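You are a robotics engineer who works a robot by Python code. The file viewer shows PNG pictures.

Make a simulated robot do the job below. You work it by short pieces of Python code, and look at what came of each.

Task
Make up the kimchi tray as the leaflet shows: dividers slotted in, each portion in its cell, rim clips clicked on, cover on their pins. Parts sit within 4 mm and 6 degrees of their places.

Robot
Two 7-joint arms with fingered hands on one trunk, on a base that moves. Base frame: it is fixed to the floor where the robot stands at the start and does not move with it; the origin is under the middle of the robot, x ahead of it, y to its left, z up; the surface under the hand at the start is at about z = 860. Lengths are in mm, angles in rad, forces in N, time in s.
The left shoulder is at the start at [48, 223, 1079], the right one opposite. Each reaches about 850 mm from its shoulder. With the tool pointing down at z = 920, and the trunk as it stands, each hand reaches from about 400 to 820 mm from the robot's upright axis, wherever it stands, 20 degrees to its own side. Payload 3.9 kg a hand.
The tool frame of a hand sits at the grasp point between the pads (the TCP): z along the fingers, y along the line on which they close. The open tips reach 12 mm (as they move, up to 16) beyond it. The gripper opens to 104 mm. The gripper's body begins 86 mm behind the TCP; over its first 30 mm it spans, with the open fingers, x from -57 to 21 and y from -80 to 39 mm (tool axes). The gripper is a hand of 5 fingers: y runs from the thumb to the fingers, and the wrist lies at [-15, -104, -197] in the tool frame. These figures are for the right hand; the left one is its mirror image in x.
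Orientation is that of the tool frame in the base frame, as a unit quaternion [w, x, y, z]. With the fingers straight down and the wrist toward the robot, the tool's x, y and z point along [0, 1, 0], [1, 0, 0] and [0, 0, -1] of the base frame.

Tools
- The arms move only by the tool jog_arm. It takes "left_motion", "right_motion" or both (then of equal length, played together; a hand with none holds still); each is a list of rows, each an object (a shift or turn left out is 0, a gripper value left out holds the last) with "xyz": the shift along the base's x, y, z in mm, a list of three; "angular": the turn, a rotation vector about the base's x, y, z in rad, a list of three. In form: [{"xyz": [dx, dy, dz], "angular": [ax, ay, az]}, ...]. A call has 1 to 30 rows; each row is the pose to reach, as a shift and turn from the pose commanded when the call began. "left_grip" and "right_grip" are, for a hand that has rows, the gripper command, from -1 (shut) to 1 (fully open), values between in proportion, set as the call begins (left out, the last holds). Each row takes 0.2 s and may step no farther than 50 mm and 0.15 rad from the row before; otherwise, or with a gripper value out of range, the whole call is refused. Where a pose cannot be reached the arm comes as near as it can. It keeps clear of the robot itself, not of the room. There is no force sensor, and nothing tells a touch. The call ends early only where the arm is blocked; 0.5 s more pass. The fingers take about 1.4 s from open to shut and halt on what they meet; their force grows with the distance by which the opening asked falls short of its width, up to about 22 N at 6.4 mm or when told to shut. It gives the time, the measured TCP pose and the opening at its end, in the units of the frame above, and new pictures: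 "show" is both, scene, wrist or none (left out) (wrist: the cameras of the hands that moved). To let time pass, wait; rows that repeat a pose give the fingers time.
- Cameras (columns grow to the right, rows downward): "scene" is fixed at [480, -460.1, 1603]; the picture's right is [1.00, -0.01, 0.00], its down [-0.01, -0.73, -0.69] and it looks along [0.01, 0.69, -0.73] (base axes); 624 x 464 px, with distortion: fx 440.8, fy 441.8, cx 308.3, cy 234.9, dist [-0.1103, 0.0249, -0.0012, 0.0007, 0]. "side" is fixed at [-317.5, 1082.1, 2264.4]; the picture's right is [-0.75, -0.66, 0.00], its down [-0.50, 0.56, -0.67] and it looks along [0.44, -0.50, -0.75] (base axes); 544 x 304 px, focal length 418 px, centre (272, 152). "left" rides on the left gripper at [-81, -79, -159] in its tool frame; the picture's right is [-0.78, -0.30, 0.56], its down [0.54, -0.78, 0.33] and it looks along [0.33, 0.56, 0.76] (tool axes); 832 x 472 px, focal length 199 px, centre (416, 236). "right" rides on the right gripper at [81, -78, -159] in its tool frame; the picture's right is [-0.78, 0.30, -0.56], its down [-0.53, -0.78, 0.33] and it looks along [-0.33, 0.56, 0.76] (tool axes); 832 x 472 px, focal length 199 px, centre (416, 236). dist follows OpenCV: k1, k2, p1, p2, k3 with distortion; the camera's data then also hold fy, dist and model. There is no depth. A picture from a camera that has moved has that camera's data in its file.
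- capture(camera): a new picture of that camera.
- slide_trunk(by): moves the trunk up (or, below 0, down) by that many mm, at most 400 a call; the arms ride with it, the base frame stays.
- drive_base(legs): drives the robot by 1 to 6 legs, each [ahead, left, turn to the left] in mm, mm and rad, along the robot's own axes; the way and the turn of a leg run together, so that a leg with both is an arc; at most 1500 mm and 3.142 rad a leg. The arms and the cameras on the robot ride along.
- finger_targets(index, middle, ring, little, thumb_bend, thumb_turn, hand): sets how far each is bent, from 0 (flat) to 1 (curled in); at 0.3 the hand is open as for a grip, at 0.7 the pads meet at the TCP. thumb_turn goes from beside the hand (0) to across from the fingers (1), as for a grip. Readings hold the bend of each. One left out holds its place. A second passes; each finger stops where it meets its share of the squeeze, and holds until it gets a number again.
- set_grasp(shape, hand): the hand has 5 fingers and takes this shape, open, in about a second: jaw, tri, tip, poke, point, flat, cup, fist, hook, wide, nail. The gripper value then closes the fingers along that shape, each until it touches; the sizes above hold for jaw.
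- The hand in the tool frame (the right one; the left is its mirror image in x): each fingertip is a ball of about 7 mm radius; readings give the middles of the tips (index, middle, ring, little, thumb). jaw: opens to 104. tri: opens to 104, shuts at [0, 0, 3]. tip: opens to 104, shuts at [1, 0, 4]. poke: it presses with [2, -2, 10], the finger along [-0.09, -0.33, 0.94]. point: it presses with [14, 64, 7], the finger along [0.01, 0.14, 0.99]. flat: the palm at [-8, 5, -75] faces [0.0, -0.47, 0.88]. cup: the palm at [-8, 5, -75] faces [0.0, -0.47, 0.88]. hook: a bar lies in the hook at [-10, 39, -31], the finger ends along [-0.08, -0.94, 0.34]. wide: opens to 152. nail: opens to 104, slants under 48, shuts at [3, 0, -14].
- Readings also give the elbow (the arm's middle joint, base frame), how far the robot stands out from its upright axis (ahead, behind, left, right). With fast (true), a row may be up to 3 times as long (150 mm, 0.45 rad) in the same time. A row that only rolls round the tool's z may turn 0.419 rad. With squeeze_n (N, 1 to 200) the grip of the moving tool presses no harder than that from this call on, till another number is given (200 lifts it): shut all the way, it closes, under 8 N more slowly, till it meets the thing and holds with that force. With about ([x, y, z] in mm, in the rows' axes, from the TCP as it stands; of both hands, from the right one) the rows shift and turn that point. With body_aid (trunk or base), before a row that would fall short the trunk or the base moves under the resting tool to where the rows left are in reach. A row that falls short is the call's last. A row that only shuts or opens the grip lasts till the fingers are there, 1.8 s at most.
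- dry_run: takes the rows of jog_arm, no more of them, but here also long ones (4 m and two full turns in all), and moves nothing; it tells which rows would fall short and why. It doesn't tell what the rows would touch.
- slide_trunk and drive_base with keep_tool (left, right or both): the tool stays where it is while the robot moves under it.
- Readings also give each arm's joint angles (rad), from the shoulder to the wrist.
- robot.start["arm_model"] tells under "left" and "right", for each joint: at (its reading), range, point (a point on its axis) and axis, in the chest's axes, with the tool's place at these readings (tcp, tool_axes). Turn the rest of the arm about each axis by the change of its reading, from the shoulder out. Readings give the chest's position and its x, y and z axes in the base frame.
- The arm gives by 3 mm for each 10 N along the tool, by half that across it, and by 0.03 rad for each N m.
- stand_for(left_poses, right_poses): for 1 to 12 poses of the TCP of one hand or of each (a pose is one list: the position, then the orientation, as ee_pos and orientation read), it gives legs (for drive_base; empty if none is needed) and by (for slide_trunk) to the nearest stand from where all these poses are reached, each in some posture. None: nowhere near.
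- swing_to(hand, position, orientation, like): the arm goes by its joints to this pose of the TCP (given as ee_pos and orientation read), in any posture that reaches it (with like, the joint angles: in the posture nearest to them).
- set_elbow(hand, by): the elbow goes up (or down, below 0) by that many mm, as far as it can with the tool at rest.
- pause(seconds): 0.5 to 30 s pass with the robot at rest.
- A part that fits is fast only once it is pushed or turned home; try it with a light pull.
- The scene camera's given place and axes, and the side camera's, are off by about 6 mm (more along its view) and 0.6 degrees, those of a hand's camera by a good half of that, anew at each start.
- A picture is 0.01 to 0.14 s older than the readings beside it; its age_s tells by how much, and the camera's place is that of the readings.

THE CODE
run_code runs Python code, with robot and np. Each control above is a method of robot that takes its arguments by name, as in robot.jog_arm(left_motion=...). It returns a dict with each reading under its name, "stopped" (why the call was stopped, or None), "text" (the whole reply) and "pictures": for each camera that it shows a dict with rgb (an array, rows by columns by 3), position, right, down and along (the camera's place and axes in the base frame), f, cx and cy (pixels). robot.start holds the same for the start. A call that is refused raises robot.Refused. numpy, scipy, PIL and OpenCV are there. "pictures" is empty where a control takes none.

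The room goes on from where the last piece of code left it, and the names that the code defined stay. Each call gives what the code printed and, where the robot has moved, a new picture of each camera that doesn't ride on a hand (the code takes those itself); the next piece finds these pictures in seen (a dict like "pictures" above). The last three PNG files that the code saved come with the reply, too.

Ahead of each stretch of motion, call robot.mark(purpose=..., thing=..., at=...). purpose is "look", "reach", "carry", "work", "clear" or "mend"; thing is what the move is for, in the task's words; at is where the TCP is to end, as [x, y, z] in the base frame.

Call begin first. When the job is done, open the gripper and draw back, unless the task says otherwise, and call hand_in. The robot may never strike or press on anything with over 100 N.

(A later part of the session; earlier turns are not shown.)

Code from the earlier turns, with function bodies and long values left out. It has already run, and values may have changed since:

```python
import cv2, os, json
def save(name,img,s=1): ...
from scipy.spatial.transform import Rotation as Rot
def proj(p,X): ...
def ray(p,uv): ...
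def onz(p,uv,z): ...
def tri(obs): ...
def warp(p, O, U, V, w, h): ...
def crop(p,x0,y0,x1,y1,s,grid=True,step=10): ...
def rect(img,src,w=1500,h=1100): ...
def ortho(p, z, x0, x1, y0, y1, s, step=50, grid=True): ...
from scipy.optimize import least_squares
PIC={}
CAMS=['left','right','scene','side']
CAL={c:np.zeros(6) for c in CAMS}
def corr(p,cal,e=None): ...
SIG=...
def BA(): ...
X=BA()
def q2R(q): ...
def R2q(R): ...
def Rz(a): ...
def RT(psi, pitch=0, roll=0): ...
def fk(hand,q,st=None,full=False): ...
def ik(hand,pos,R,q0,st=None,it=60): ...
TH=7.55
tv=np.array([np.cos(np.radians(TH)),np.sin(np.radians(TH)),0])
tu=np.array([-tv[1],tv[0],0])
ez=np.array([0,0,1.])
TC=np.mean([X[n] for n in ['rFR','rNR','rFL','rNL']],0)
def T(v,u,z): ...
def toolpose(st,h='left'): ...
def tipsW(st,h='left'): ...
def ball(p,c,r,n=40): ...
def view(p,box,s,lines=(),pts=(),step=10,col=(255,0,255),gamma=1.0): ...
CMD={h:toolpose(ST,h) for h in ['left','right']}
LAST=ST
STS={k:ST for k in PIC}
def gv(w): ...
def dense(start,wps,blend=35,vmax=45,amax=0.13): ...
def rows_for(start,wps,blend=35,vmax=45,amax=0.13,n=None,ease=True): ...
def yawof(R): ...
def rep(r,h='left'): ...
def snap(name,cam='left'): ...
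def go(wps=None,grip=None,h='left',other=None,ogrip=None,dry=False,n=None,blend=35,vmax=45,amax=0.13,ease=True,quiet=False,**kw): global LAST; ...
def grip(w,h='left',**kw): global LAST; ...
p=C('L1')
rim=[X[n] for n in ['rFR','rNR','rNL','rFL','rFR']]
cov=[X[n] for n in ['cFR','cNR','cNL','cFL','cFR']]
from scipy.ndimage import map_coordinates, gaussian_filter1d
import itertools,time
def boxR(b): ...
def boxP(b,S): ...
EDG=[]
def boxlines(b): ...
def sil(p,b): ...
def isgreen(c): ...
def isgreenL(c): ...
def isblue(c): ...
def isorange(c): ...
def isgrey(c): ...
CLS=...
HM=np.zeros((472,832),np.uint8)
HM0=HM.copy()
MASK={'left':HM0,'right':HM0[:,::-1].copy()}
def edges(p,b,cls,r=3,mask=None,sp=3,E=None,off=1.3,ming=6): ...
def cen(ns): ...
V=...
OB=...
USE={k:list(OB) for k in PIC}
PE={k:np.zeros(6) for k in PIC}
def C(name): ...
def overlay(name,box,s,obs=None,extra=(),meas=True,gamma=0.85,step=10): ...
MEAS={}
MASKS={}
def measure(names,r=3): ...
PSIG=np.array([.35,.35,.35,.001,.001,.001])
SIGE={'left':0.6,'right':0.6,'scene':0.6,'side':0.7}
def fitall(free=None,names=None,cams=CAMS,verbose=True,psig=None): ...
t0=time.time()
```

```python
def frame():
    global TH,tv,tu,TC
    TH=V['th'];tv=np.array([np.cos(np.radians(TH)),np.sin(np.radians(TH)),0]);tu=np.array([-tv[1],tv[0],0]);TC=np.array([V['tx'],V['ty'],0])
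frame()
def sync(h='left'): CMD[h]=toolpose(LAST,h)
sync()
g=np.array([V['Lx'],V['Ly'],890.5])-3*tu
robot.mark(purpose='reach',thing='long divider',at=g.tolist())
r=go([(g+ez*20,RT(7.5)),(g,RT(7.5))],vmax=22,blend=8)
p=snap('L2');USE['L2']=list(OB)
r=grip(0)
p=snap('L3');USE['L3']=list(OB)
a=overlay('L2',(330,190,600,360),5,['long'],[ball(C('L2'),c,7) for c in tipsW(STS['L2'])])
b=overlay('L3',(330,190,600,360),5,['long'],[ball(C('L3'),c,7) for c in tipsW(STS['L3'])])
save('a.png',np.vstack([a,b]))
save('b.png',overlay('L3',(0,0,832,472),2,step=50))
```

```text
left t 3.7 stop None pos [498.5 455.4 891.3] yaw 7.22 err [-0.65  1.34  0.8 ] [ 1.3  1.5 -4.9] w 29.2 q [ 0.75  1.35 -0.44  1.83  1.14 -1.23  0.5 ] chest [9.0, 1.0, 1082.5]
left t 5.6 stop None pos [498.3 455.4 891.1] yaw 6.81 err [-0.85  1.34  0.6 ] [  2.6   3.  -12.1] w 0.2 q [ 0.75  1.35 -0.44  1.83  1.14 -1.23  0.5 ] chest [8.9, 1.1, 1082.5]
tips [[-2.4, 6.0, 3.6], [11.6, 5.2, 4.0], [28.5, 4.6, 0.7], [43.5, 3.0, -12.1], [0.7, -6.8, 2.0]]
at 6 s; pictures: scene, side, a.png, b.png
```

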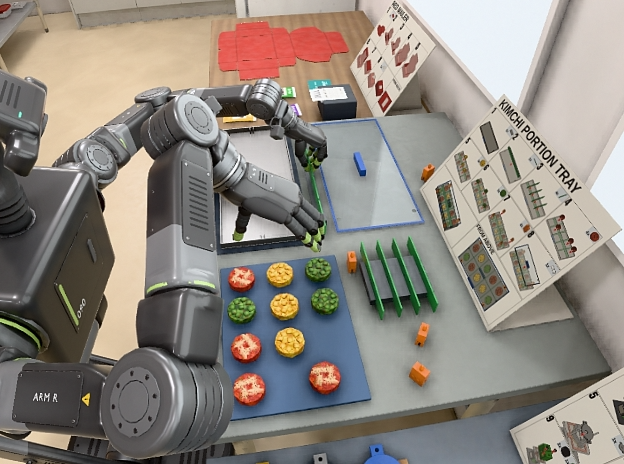

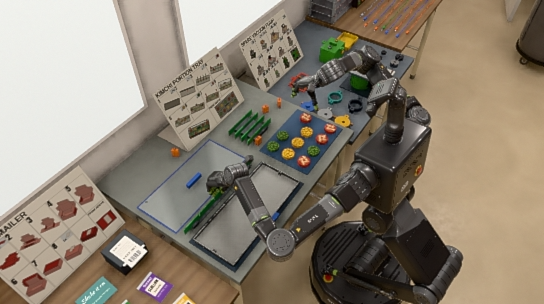

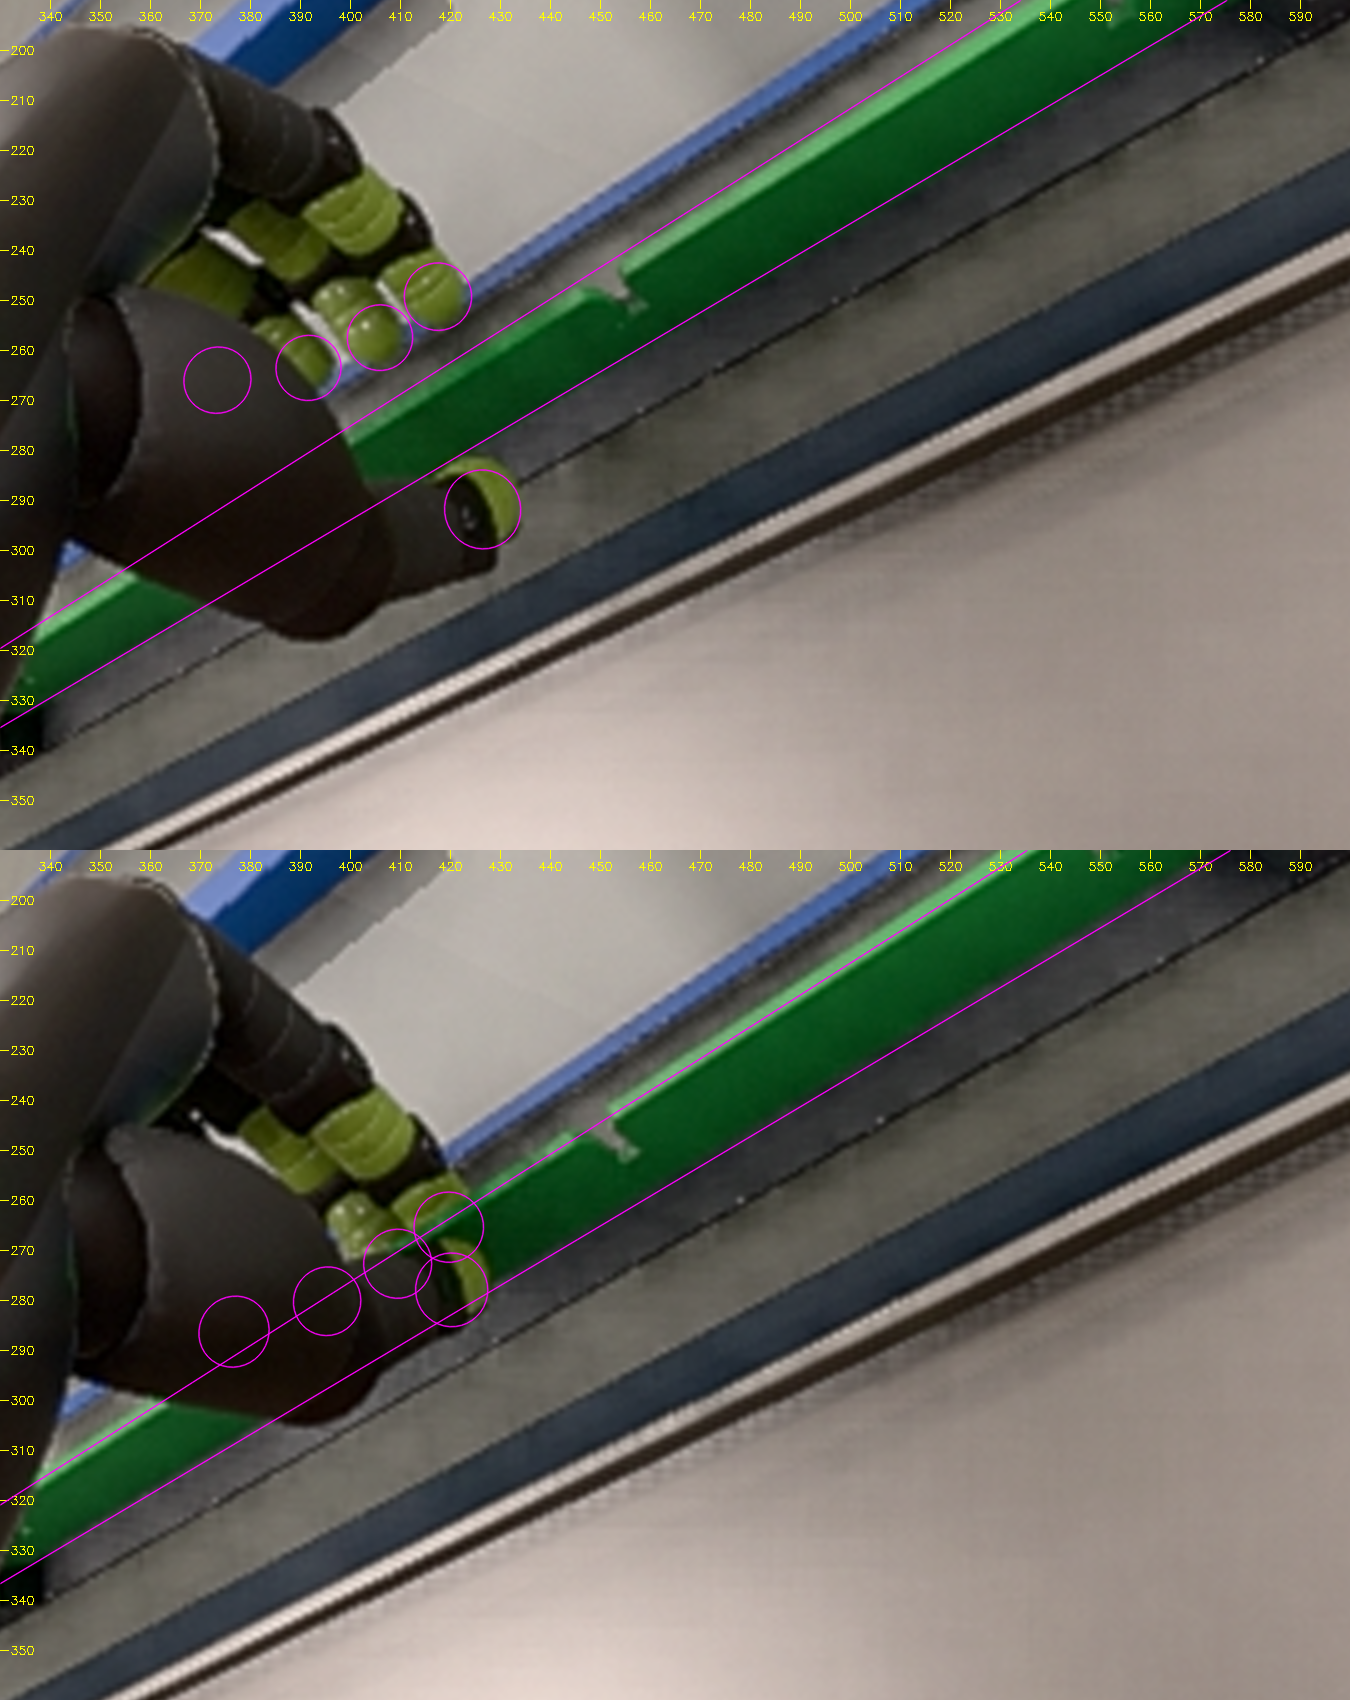

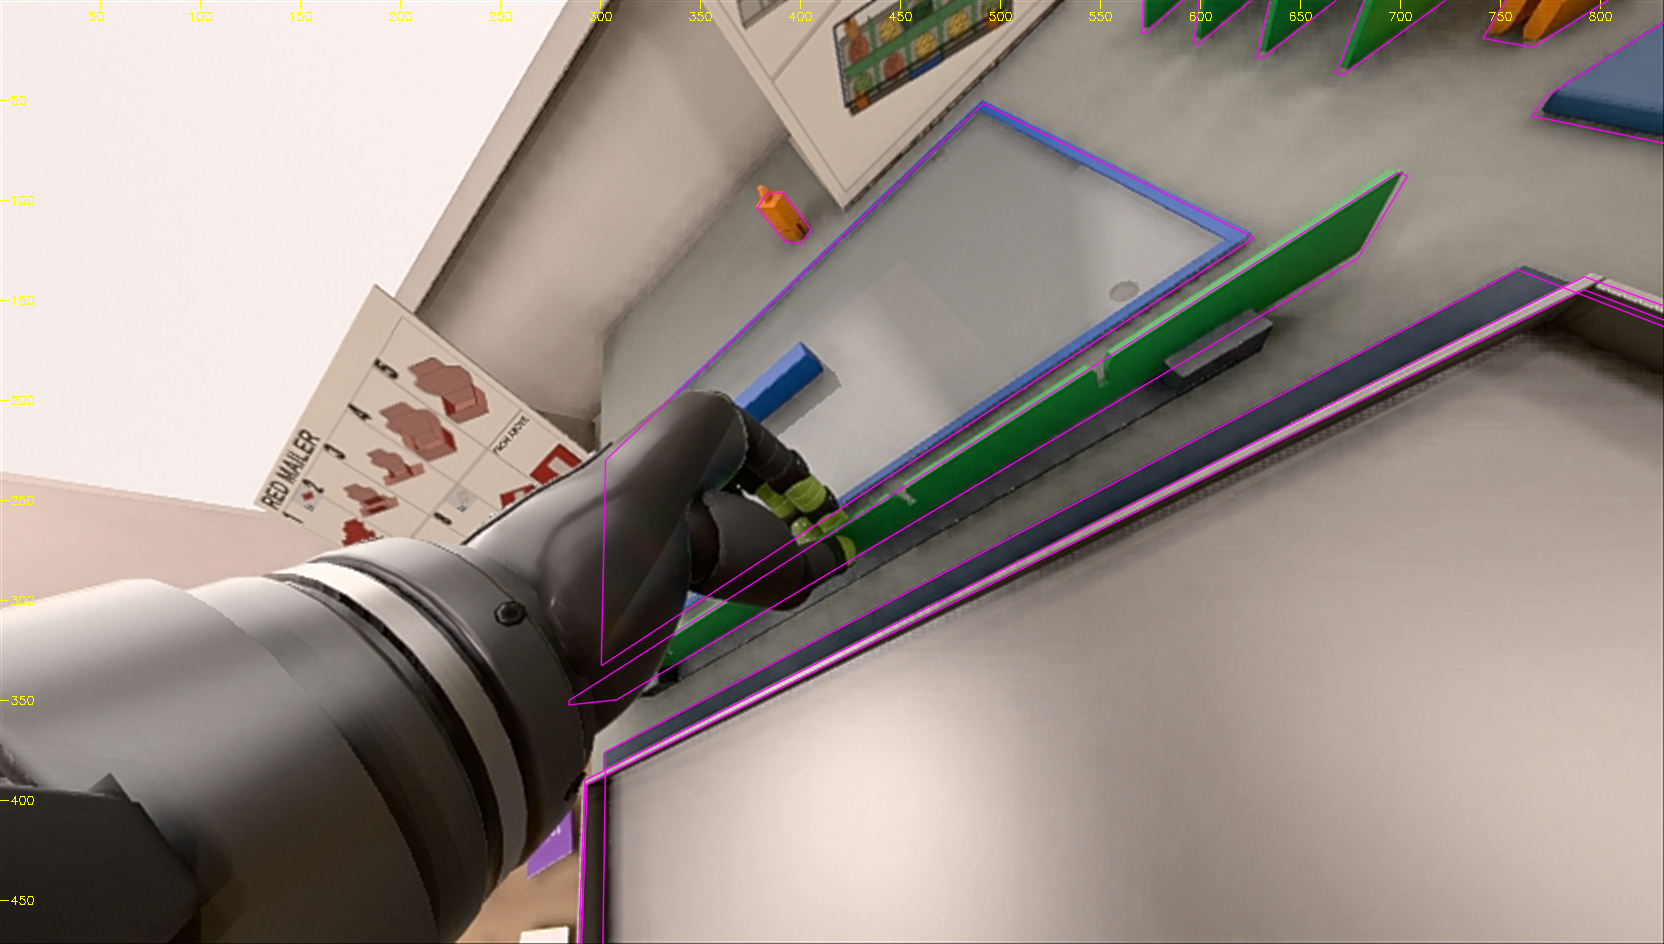

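```python
USE['L3']=[o for o in OB if o!='long']
robot.mark(purpose='carry',thing='long divider',at=T(0,-2,892).tolist())
p0=CMD['left'][0]
r=go([(p0+ez*42,RT(7.5)),(T(0,-3,932),RT(7.5)),(T(0,-3,922),RT(7.5))],vmax=30,blend=14)
print(r['left_fingertips'])
def snapall(tag,use,cams=('left','right','scene')):
    for c in cams:
        n=c[0].upper()+tag; snap(n,c); USE[n]=list(use); PE[n]=np.zeros(6)
STATIC=[o for o in OB if o!='long']
snapall('4',STATIC)
save('a.png',overlay('L4',(0,0,832,472),2,step=50))
save('b.png',overlay('R4',(0,100,300,400),4,step=20))
save('c.png',overlay('S4',(200,90,340,270),6,step=20))
```

```text
left t 8.4 stop None pos [359.9 439.6 925.2] yaw 7.22 err [-0.24  3.14  3.2 ] [-1.3 -1.5 -4.9] w 0.2 q [ 0.8   2.06 -0.76  2.28  1.43 -0.75  0.69] chest [8.9, 2.4, 1081.2]
[[-4.1, 6.6, 4.9], [11.6, 4.4, 3.3], [26.8, 2.3, -0.6], [41.2, 2.1, -11.9], [-1.2, -6.4, 2.7]]
at 8 s; pictures: scene, side, a.png, b.png, c.png
```

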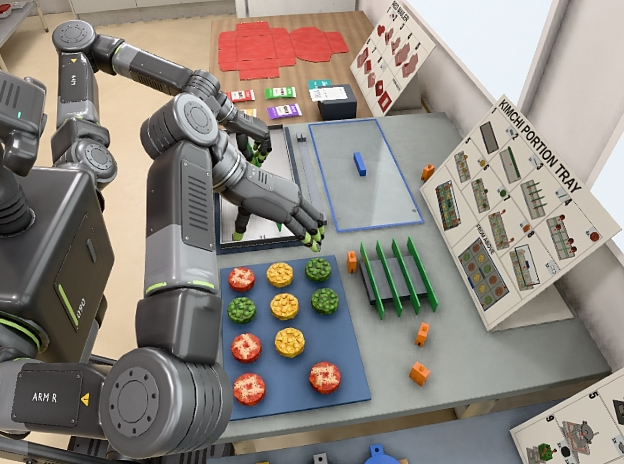

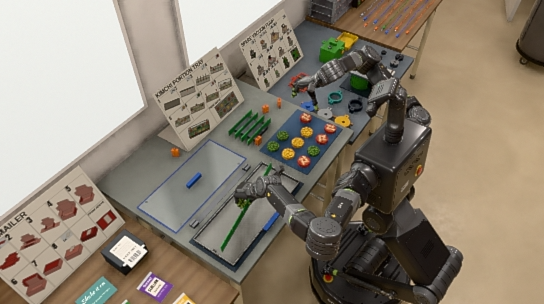

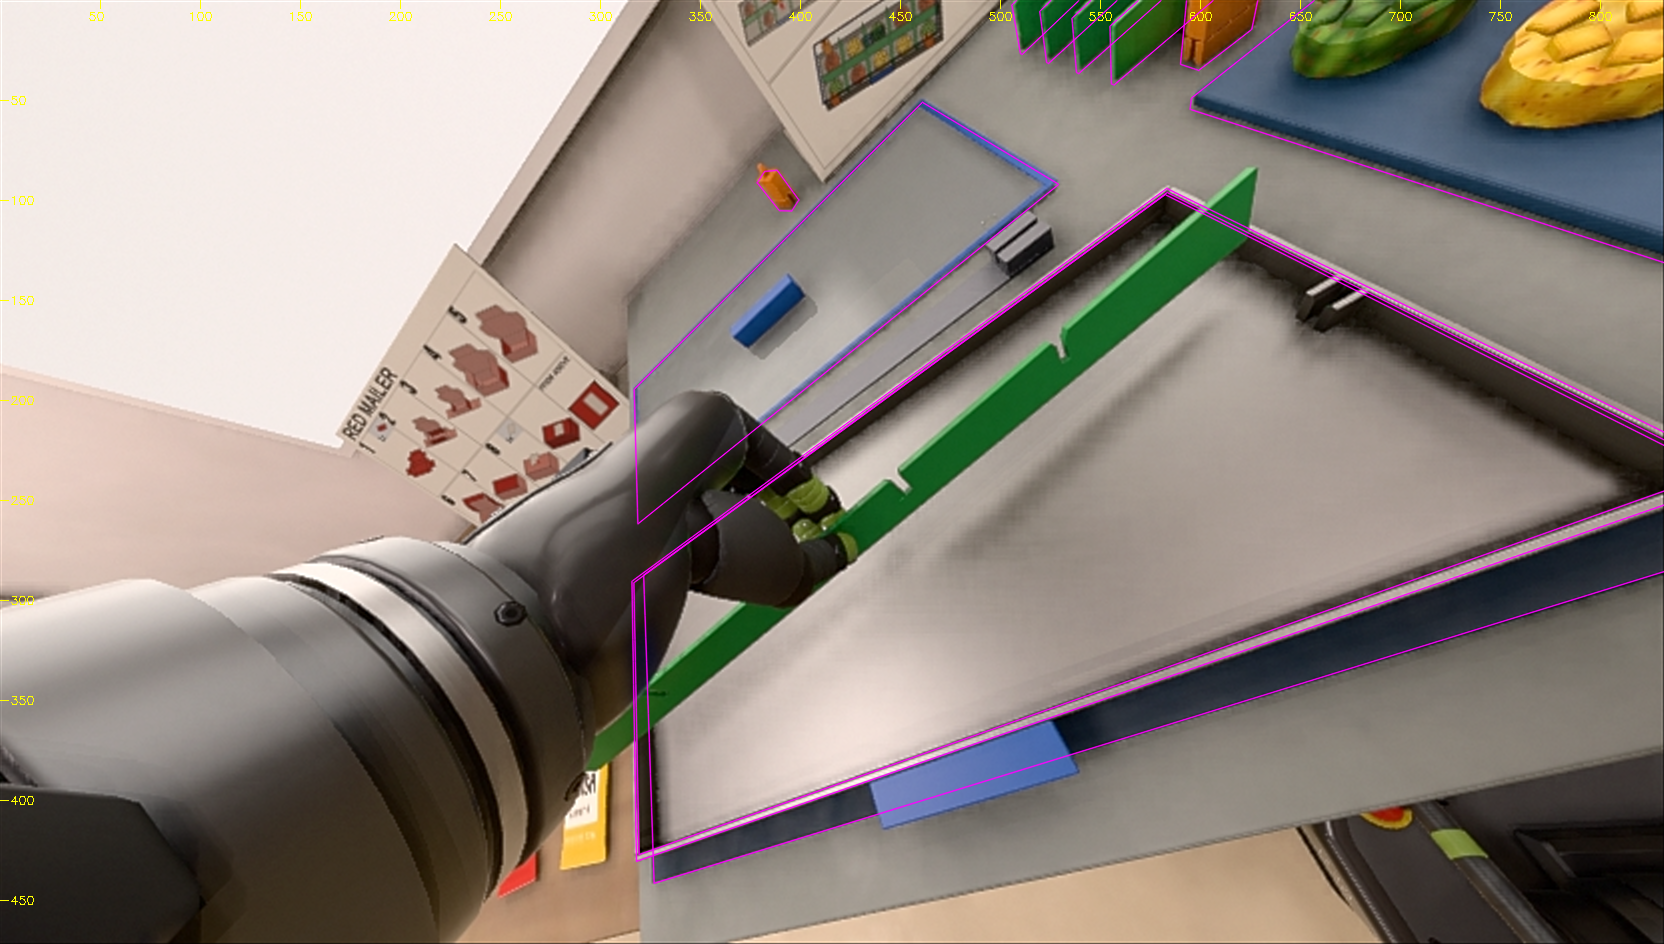

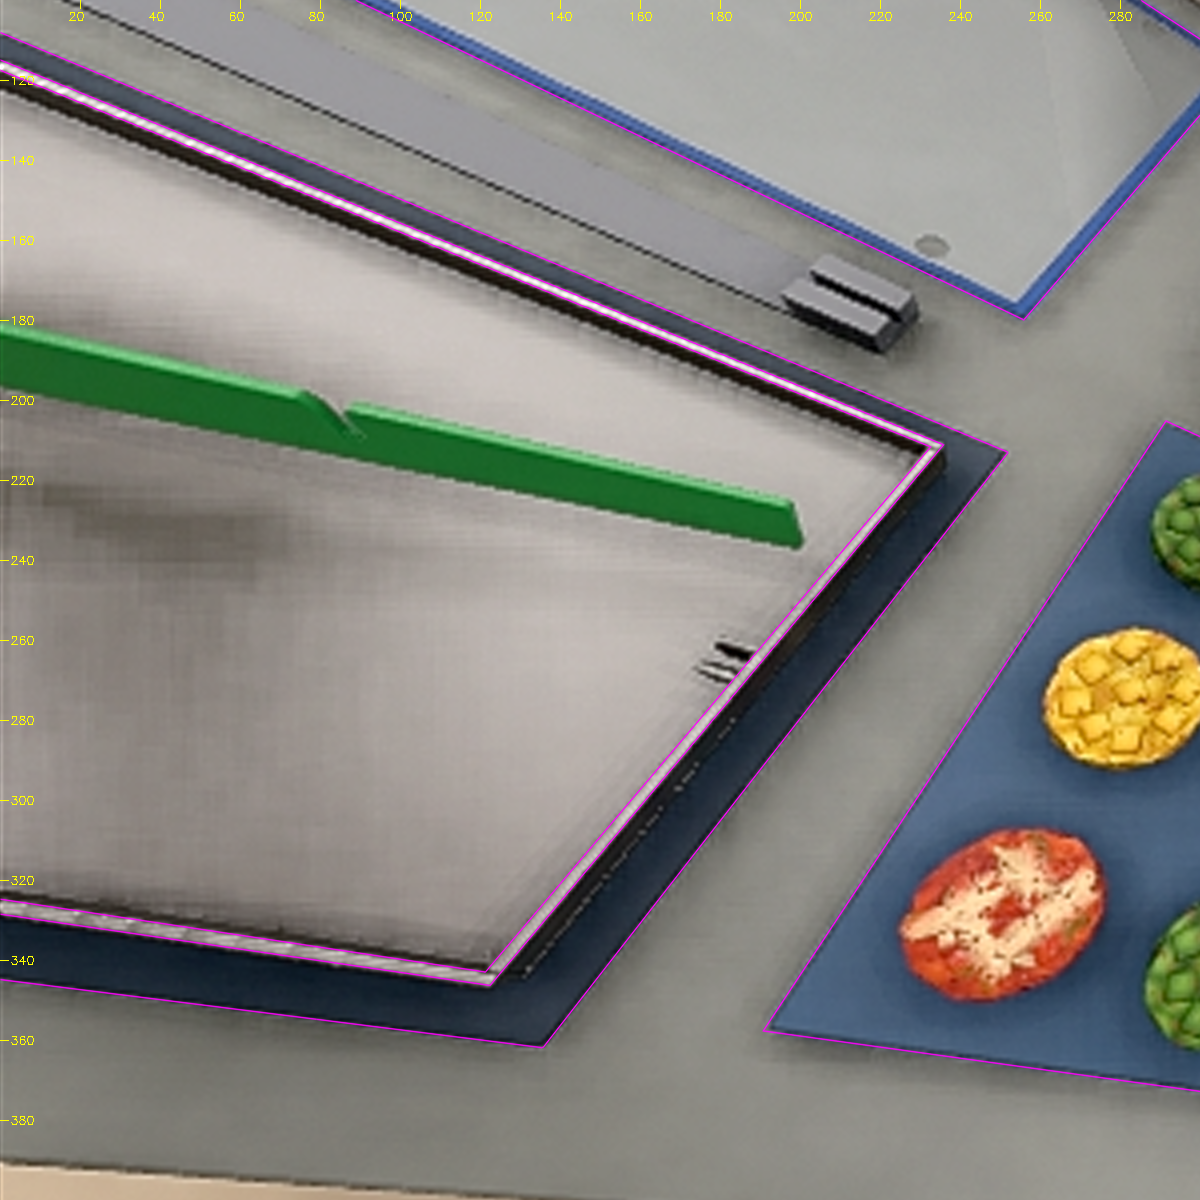

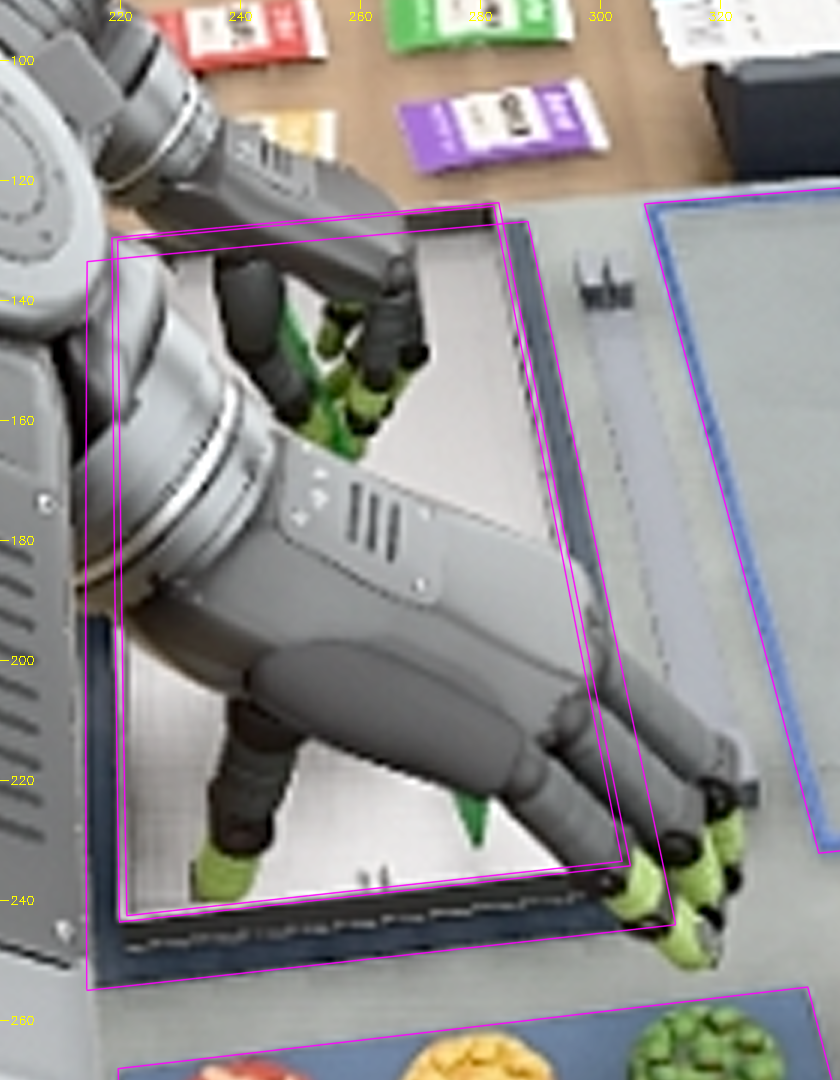

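```python
n='D4';snap(n,'side');USE[n]=list(STATIC);PE[n]=np.zeros(6)
HM1=HM.copy();cv2.fillPoly(HM1,[np.int32([[335,300],[345,306],[395,312],[415,322],[380,330],[335,345]])],0)
for k in ['L2','L3','L4']: MASKS[k]=HM if k=='L2' else HM1
for rr in [3,2]:
    measure(['L2','L3','L4','R4','S4'],rr);fitall(verbose=rr==2)
frame()
def fitbox(b,names,cls,free=(0,1,2,6,7,8),rs=(8,5,3,2,2),prior=None,E=None,masks=None,sp=3,verbose=True,tag='_h'):
    b=np.array(b,float);free=list(free);b0=b.copy()
    prior=np.array(prior if prior is not None else [20,20,20,1,2,2,10,10,10.])[free]
    pc={k:C(k) for k in names}
    for r_ in rs:
        ms={k:edges(pc[k],b,cls,r_,(masks or {}).get(k,MASKS.get(k,MASK.get(PIC[k][0]))),sp=sp,E=E) for k in names}
        def f(x):
            bb=b.copy();bb[free]=x
            return np.concatenate([((proj(pc[k],boxP(bb,S))-M)*N).sum(1)/0.5 for k,(S,M,N) in ms.items() if len(S)]+[(x-b0[free])/prior])
        s=least_squares(f,b[free],loss='cauchy',f_scale=max(1,r_/2));b[free]=s.x
    sd=np.sqrt(np.diag(np.linalg.inv(s.jac.T@s.jac)))
    for k in names: MEAS[(k,tag)]=ms[k]
    if verbose: print('box',b,'sd',sd,'n',{k:len(ms[k][0]) for k in names},'med %.2f'%(np.median(np.abs(s.fun))*0.5))
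    return b
def intray(Pw): 
    d=np.asarray(Pw)-TC; return np.stack([d@tv,d@tu,d[...,2]],-1)
def showbox(name,b,box,s,step=10,obs=('rimo','rimi'),extra=(),gamma=0.85):
    p=C(name);im=overlay(name,box,s,list(obs),[boxP(b,[a,c]) for a,c in sil(p,b)]+list(extra),meas=False,step=step,gamma=gamma)
    if (name,'_h') in MEAS:
        for m in MEAS[(name,'_h')][1]: cv2.circle(im,(int(round((m[0]-box[0])*s)),int(round((m[1]-box[1])*s))),1,(255,255,0),-1)
    return im
a,_=tri([(C('L4'),(627.5,84)),(C('R4'),(197.5,225))]);print(a,intray(a))
tp,tR=toolpose(LAST)
b=[tp[0],tp[1]+2,931,V['dt'],V['Lu'],V['dh'],np.degrees(np.arctan2(a[0]-tp[0],tp[1]-a[1])),0,0]
b=fitbox(b,['L4','R4','S4','D4'],'green',free=(0,1,2,3,4,5,6,7,8))
print(intray(boxP(b,[[0,-1,-1],[0,1,-1],[0,-1,1],[0,1,1]])))
save('a.png',showbox('L4',b,(280,60,700,400),3.7,20))
save('b.png',showbox('R4',b,(0,150,250,300),5))
save('c.png',view(C('L4'),(630,120,710,180),16,[[T(-5,-224,V['tz']),T(5,-224,V['tz'])],[T(0,-230,V['tz']),T(0,-200,V['tz'])]],gamma=0.6))
```

```text
zt=861.93(1.25) th=7.63(0.10) tx=358.58(1.09) ty=438.89(1.12) tz=883.21(1.23) tv=94.95(0.14) tu=226.82(0.44) tw=2.66(0.04) mx=358.54(1.10) my=438.98(1.24) mz=862.87(1.26) mv=110.14(0.18) mu=239.61(0.79) mth=7.60(0.10) bx=445.35(1.10) by=-1.75(1.10) bz=868.73(1.27) bv=125.09(0.23) bu=164.58(0.32) bth=7.91(0.11) cx=630.76(1.20) cy=489.33(1.23) cz=865.60(1.27) cv=106.61(0.23) cu=228.11(0.64) cth=7.61(0.12) Lx=497.40(1.20) Ly=456.96(1.93) Lz=898.27(1.55) Lu=222.74(1.86) Lth=7.66(0.11) dt=1.20(0.17) dh=32.93(0.64) dz=899.25(1.32) du=91.13(0.39) dth=7.67(0.17) d1x=616.85(1.10) d1y=100.84(1.18) d2x=652.55(1.13) d2y=105.84(1.22) d3x=688.31(1.16) d3y=110.40(1.22) d4x=724.27(1.20) d4y=114.91(1.22) kv=7.44(0.14) ku=13.68(0.25) kz=899.95(1.34) k1x=579.67(1.07) k1y=147.89(1.10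) k1th=4.54(0.99) k2x=697.79(1.23) k2y=-31.52(1.28) k2th=-24.44(2.02) k3x=677.99(1.31) k3y=-110.20(1.36) k3th=40.95(1.78) k4x=804.81(1.45) k4y=442.09(1.27) k4th=-56.61(1.51)
left [ 1.    1.91 -3.18] [-3.   -1.89 -2.61] sd [1.13 1.07 1.14 1.26 1.29 1.52]
right [ 1.64 -1.5   3.43] [ 4.13 -4.13  0.05] sd [1.23 1.13 1.22 1.57 1.81 1.65]
scene [ 0.25 -4.21  8.81] [-1.54  0.77  3.27] sd [1.98 1.71 1.86 1.41 1.81 1.81]
side [ 1.22 -0.63  6.25] [-3.99  6.41 -1.42] sd [3.48 3.65 3.63 2.08 2.02 2.51]
scene0 702 med 0.19 [0. 0. 0. 0. 0. 0.]
side0 316 med 0.19 [0. 0. 0. 0. 0. 0.]
left0 853 med 0.13 [-0.2   0.08  0.61 -0.13 -0.5   0.15]
right0 838 med 0.08 [ 0.05 -0.04 -0.01  0.13 -0.1   0.08]
L1 697 med 0.09 [-0.13 -0.09 -0.06  0.38 -0.25 -0.97]
L2 712 med 0.08 [ 0.3  -0.64  0.92 -1.42 -0.76  0.3 ]
L3 605 med 0.07 [-0.18  0.31 -0.68  0.45  0.9   0.12]
L4 785 med 0.11 [ 0.16  0.34 -0.77  0.7   0.64  0.58]
R4 753 med 0.08 [ 0.03  0.   -0.02  0.07  0.05  0.08]
S4 649 med 0.18 [0. 0. 0. 0. 0. 0.]
[431.41 229.5  920.24] [  44.4  -217.2   920.24]
box [361.86 440.68 931.67   1.45 222.5   31.16  18.35   2.76   8.23] sd [0.27 1.18 0.56 0.25 1.05 0.47 0.11 0.18 0.77] n {'L4': 210, 'R4': 120, 'S4': 19, 'D4': 37} med 0.08
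[[  39.45 -216.52  890.2 ]
 [ -41.79  220.48  911.54]
 [  44.11 -217.16  921.  ]
 [ -37.13  219.84  942.35]]
at 8 s; pictures: a.png, b.png, c.png
```

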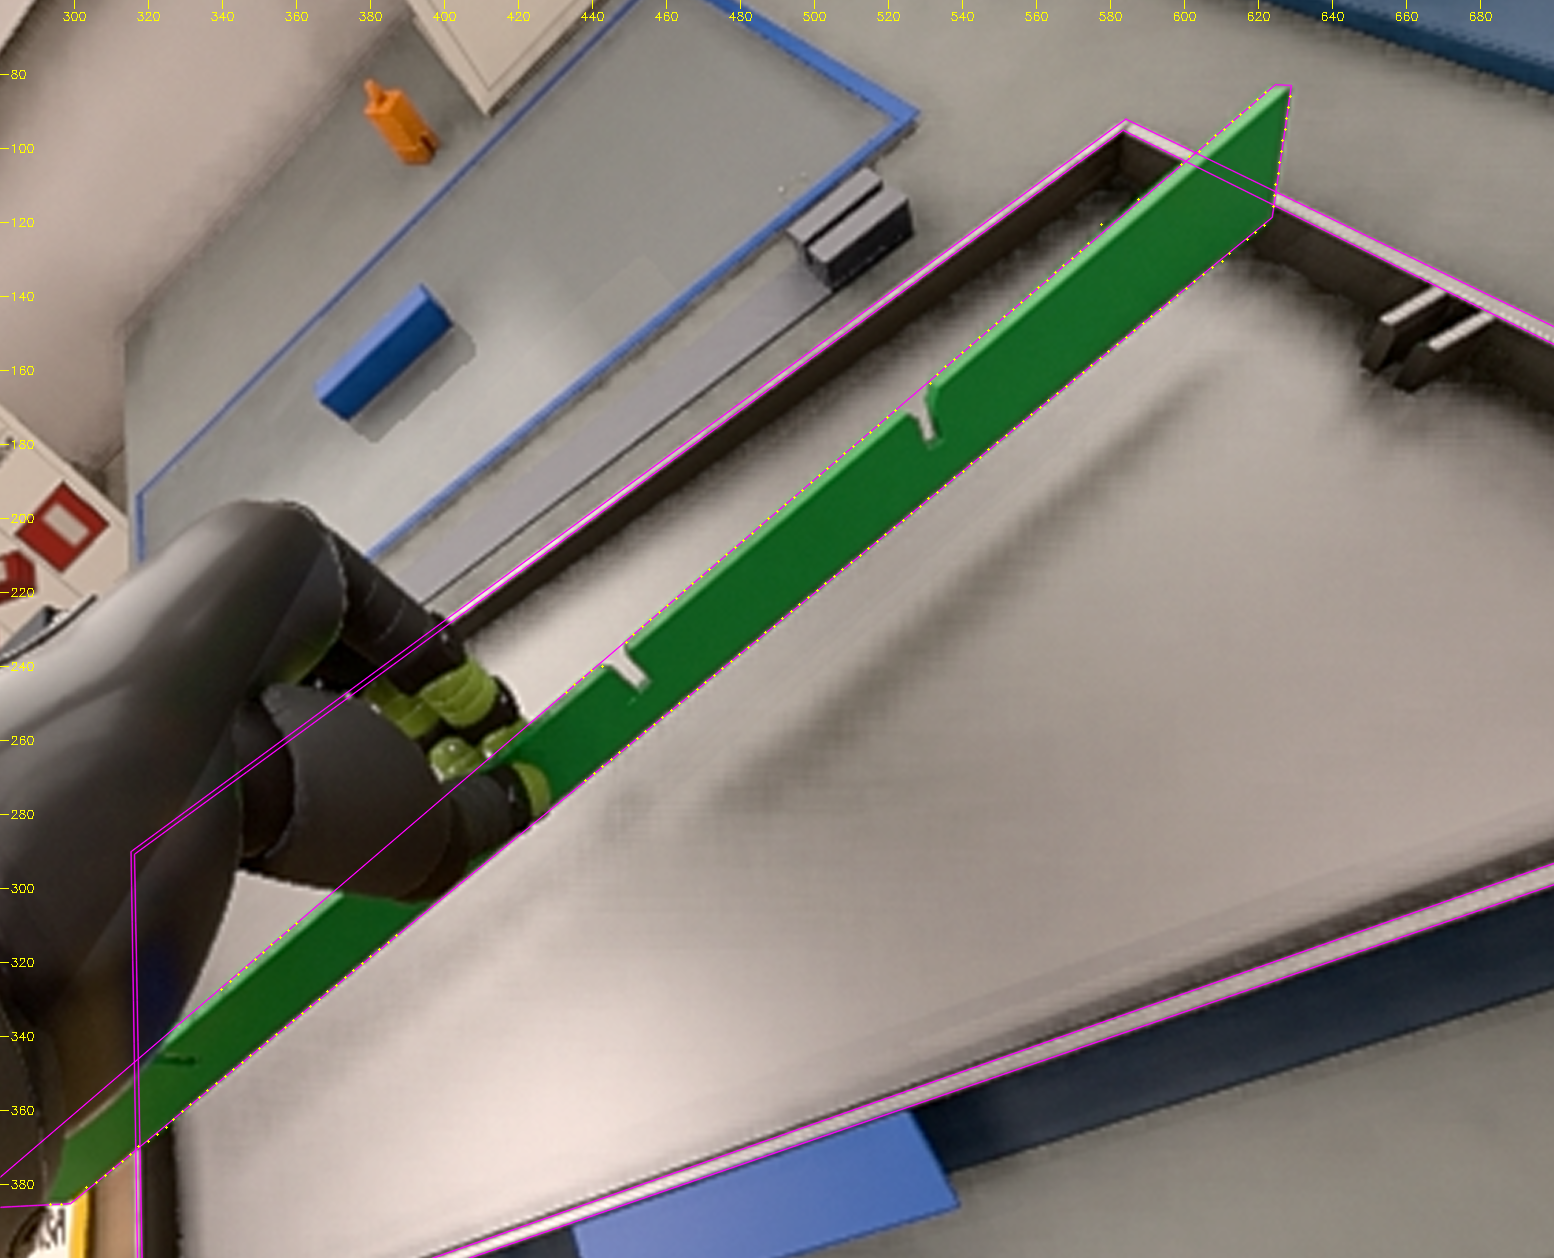

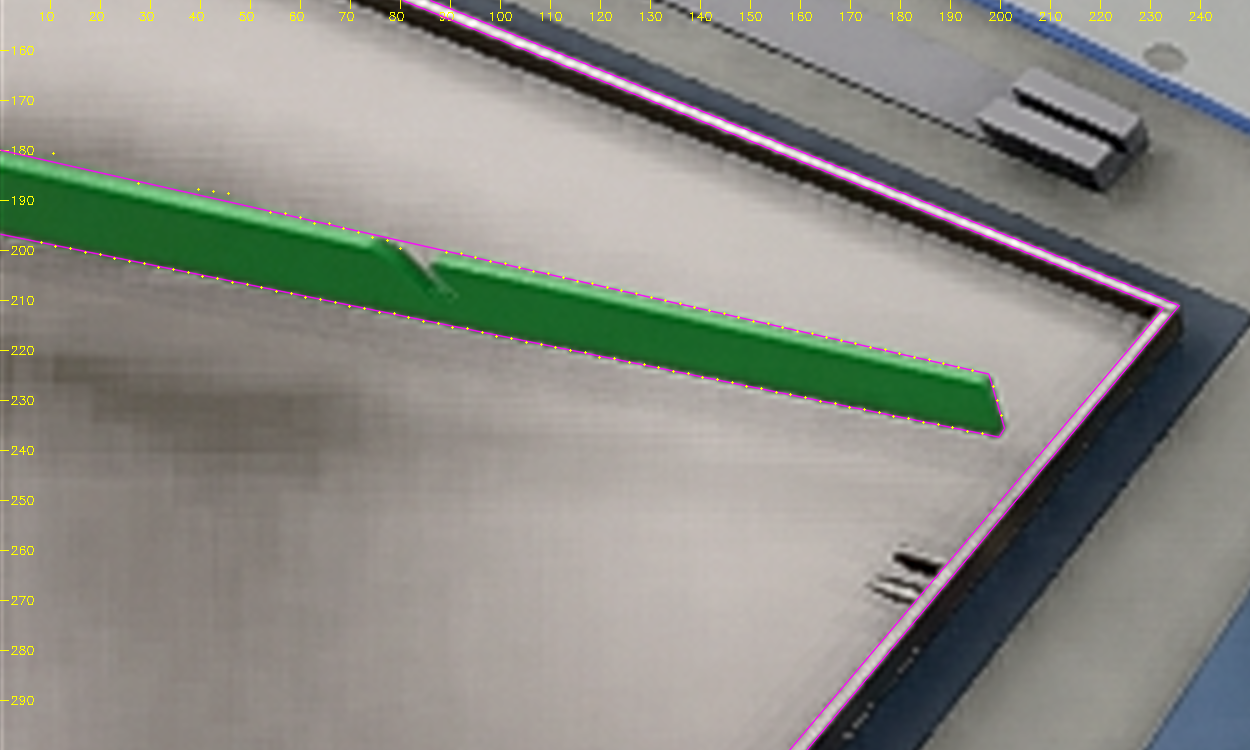

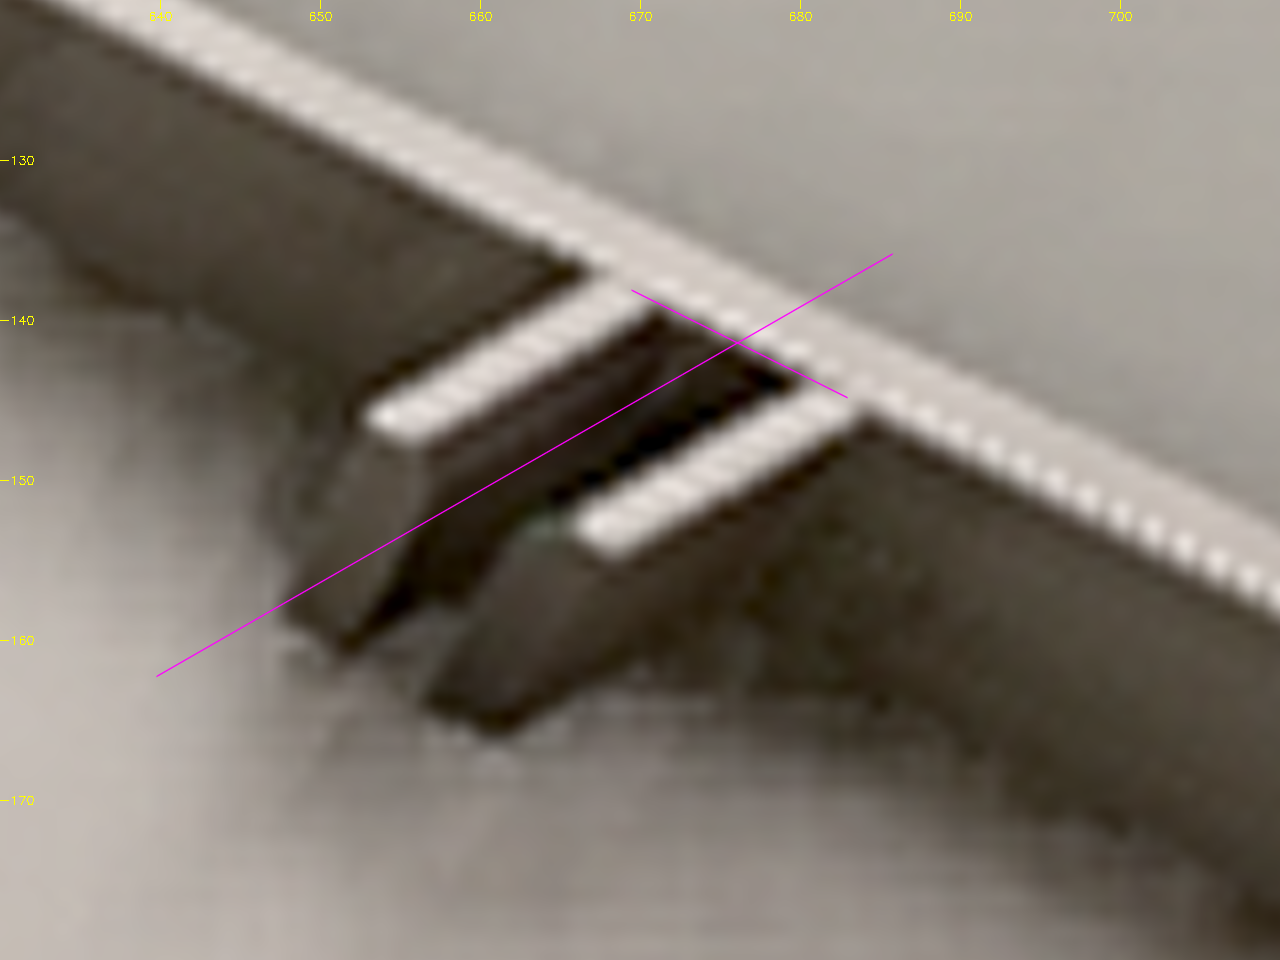

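```python
def planeview(name,b,u0,u1,s=6,side=-1,zr=(6,-38)):
    R=boxR(b);O=np.array(b[:3])+R@np.array([side*b[3],u1,zr[0]])
    im=warp(C(name),O,-R[:,1]/s,-R[:,2]/s,int((u1-u0)*s),int((zr[0]-zr[1])*s)).copy()
    for u in np.arange(np.ceil(u0/10)*10,u1,10):
        c=int(round((u1-u)*s));cv2.line(im,(c,0),(c,10),(255,255,0),1);cv2.putText(im,str(int(u)),(c-12,22),0,0.4,(255,255,0),1)
    for z in np.arange(0,zr[1],-5):
        c=int(round((zr[0]-z)*s));cv2.line(im,(0,c),(10,c),(255,255,0),1);cv2.putText(im,str(int(z)),(12,c+4),0,0.4,(255,255,0),1)
    return im
save('a.png',np.vstack([planeview('L4',b,-235,15),planeview('R4',b,-235,15),planeview('L4',b,-15,235),planeview('D4',b,-15,235)]))
print(LAST['text'])
```

```text
time: 8.4
left_ee_pos: [359.9, 439.6, 925.2]
left_orientation: [0.001, 0.661, 0.75, 0.0]
left_gripper_width: 0.2
left_shape: jaw
left_bend: [0.69, 0.71, 0.71, 0.72, 0.7, 1.0]
left_fingertips: [[-4.1, 6.6, 4.9], [11.6, 4.4, 3.3], [26.8, 2.3, -0.6], [41.2, 2.1, -11.9], [-1.2, -6.4, 2.7]]
left_joint angles: [0.796, 2.061, -0.763, 2.276, 1.431, -0.752, 0.693]
left_elbow: [-29.3, 516.0, 1198.1]
right_ee_pos: [436.1, 10.5, 1110.0]
right_orientation: [0.001, 0.707, 0.707, -0.001]
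right_gripper_width: 103.7
right_shape: jaw
right_bend: [0.3, 0.3, 0.3, 0.3, 0.3, 0.97]
right_fingertips: [[6.2, 57.4, 3.1], [-11.2, 59.0, 3.7], [-28.2, 58.3, -0.4], [-43.1, 57.8, -19.2], [0.2, -58.7, 2.0]]
right_joint angles: [2.056, 0.255, -1.192, 1.794, -1.794, 1.92, -1.696]
right_elbow: [341.1, -287.4, 1197.8]
left joints allow a turn about the tool's z of: [2.269, -1.047]
trunk travel left (down, up): [-200.0, 191.0]
robot x, y, heading: [0.4, -0.9, -0.001]
stands out: [513.0, 415.0, 594.0, 350.0]
chest position: [8.9, 2.4, 1081.2]
chest axes: [[0.9912, -0.0002, -0.1326], [0.0, 1.0, -0.0019], [0.1326, 0.0019, 0.9912]]
at 8 s; pictures: a.png
```

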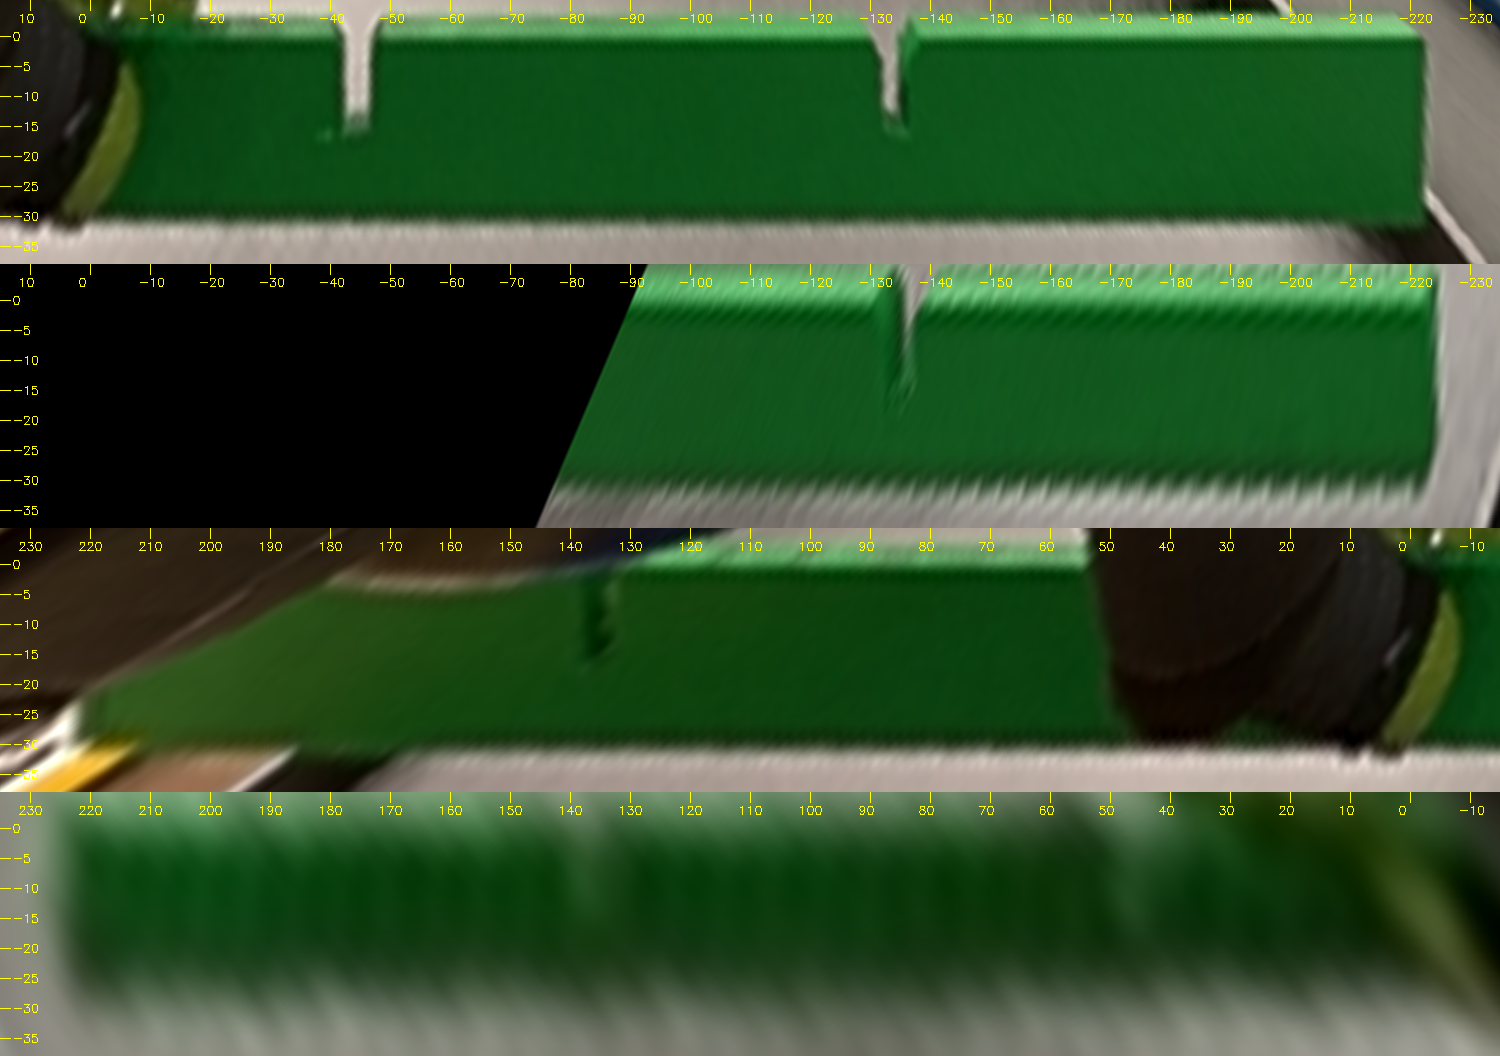

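```python
def handfor(b,bt,st=None,h='left'):
    # measured-frame hand pose that brings box b to bt
    tp,tR=toolpose(st or LAST,h);D=boxR(bt)@boxR(b).T
    return np.array(bt[:3])+D@(tp-np.array(b[:3])),D@tR
def cmdfor(pose,h='left'):
    tp,tR=toolpose(LAST,h)
    return CMD[h][0]+pose[0]-tp,(pose[1]@tR.T)@CMD[h][1]
def carried(b,st0,st1,h='left'):
    p0,Ra=toolpose(st0,h);p1,Rb=toolpose(st1,h);D=Rb@Ra.T
    R=D@boxR(b);o=np.array(b,float);o[:3]=p1+D@(o[:3]-p0)
    return setR(o,R)
def setR(o,R):
    yaw=np.arctan2(-R[0,1],R[1,1])
    for i in range(4):
        rv=Rot.from_matrix(Rz(-yaw)@R).as_rotvec();yaw+=rv[2]
    rv=Rot.from_matrix(Rz(-yaw)@R).as_rotvec();o[6:9]=np.degrees([yaw,rv[0],rv[1]]);return o
b[:3]+=0.3*boxR(b)[:,1];b[4]=222.7;b[3]=1.4;b[5]=31.1
bt=b.copy();bt[:3]=T(0,0,V['tz']+5+b[5]);bt[6:]=[TH,0,0]
st0=LAST
tgt=handfor(b,bt)
robot.mark(purpose='carry',thing='long divider',at=(tgt[0]-ez*22).tolist())
r=go([cmdfor(tgt)],amax=0.07)
print(toolpose(r)[0]-tgt[0],r['left_fingertips'])
snapall('5',STATIC);MASKS['L5']=HM1;snap('D5','side');USE['D5']=list(STATIC)
def relocate(names,rs=(3,2),verbose=True):
    for rr in rs:
        measure(names,rr);fitall(free=[],names=names,cams=[],verbose=verbose and rr==rs[-1])
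relocate(['L5','R5'])
bp=carried(b,st0,r);print(bp)
b=fitbox(bp,['L5','R5','S5','D5'],'green',rs=(5,3,2,2))
print(intray(boxP(b,[[0,-1,-1],[0,1,-1],[0,-1,1],[0,1,1]])))
save('a.png',showbox('L5',b,(270,60,730,420),3.4,20))
save('b.png',showbox('R5',b,(0,150,250,300),5))
```

```text
left t 9.9 stop None pos [357.2 436.9 910.2] yaw -3.42 err [-0.51  2.34  0.79] [ 2.1 -0.7 -4.5] w 0.2 q [ 0.89  2.13 -1.01  2.29  1.48 -0.41  0.4 ] chest [8.7, 2.4, 1081.2]
[-0.27 -0.81 -2.41] [[-4.8, 6.0, 4.9], [10.0, 5.3, 4.1], [27.0, 2.8, -0.4], [41.2, 2.1, -11.9], [-1.2, -6.4, 2.7]]

L5 694 med 0.14 [ 0.42  0.5  -0.88  0.62  0.38 -0.12]
R5 746 med 0.08 [-0.   -0.01  0.01  0.09  0.05  0.04]
[358.31 438.06 916.9    1.4  222.7   31.1    7.66   0.17   0.02]
box [358.44 440.03 917.2    1.4  222.7   31.1    5.17  -0.83   0.66] sd [0.24 0.23 0.32 0.08 0.11 0.15] n {'L5': 215, 'R5': 109, 'S5': 22, 'D5': 40} med 0.08
[[  -9.87 -221.76  889.34]
 [   9.15  223.19  882.87]
 [  -9.49 -221.32  920.44]
 [   9.52  223.63  913.96]]
at 10 s; pictures: scene, side, a.png, b.png
```

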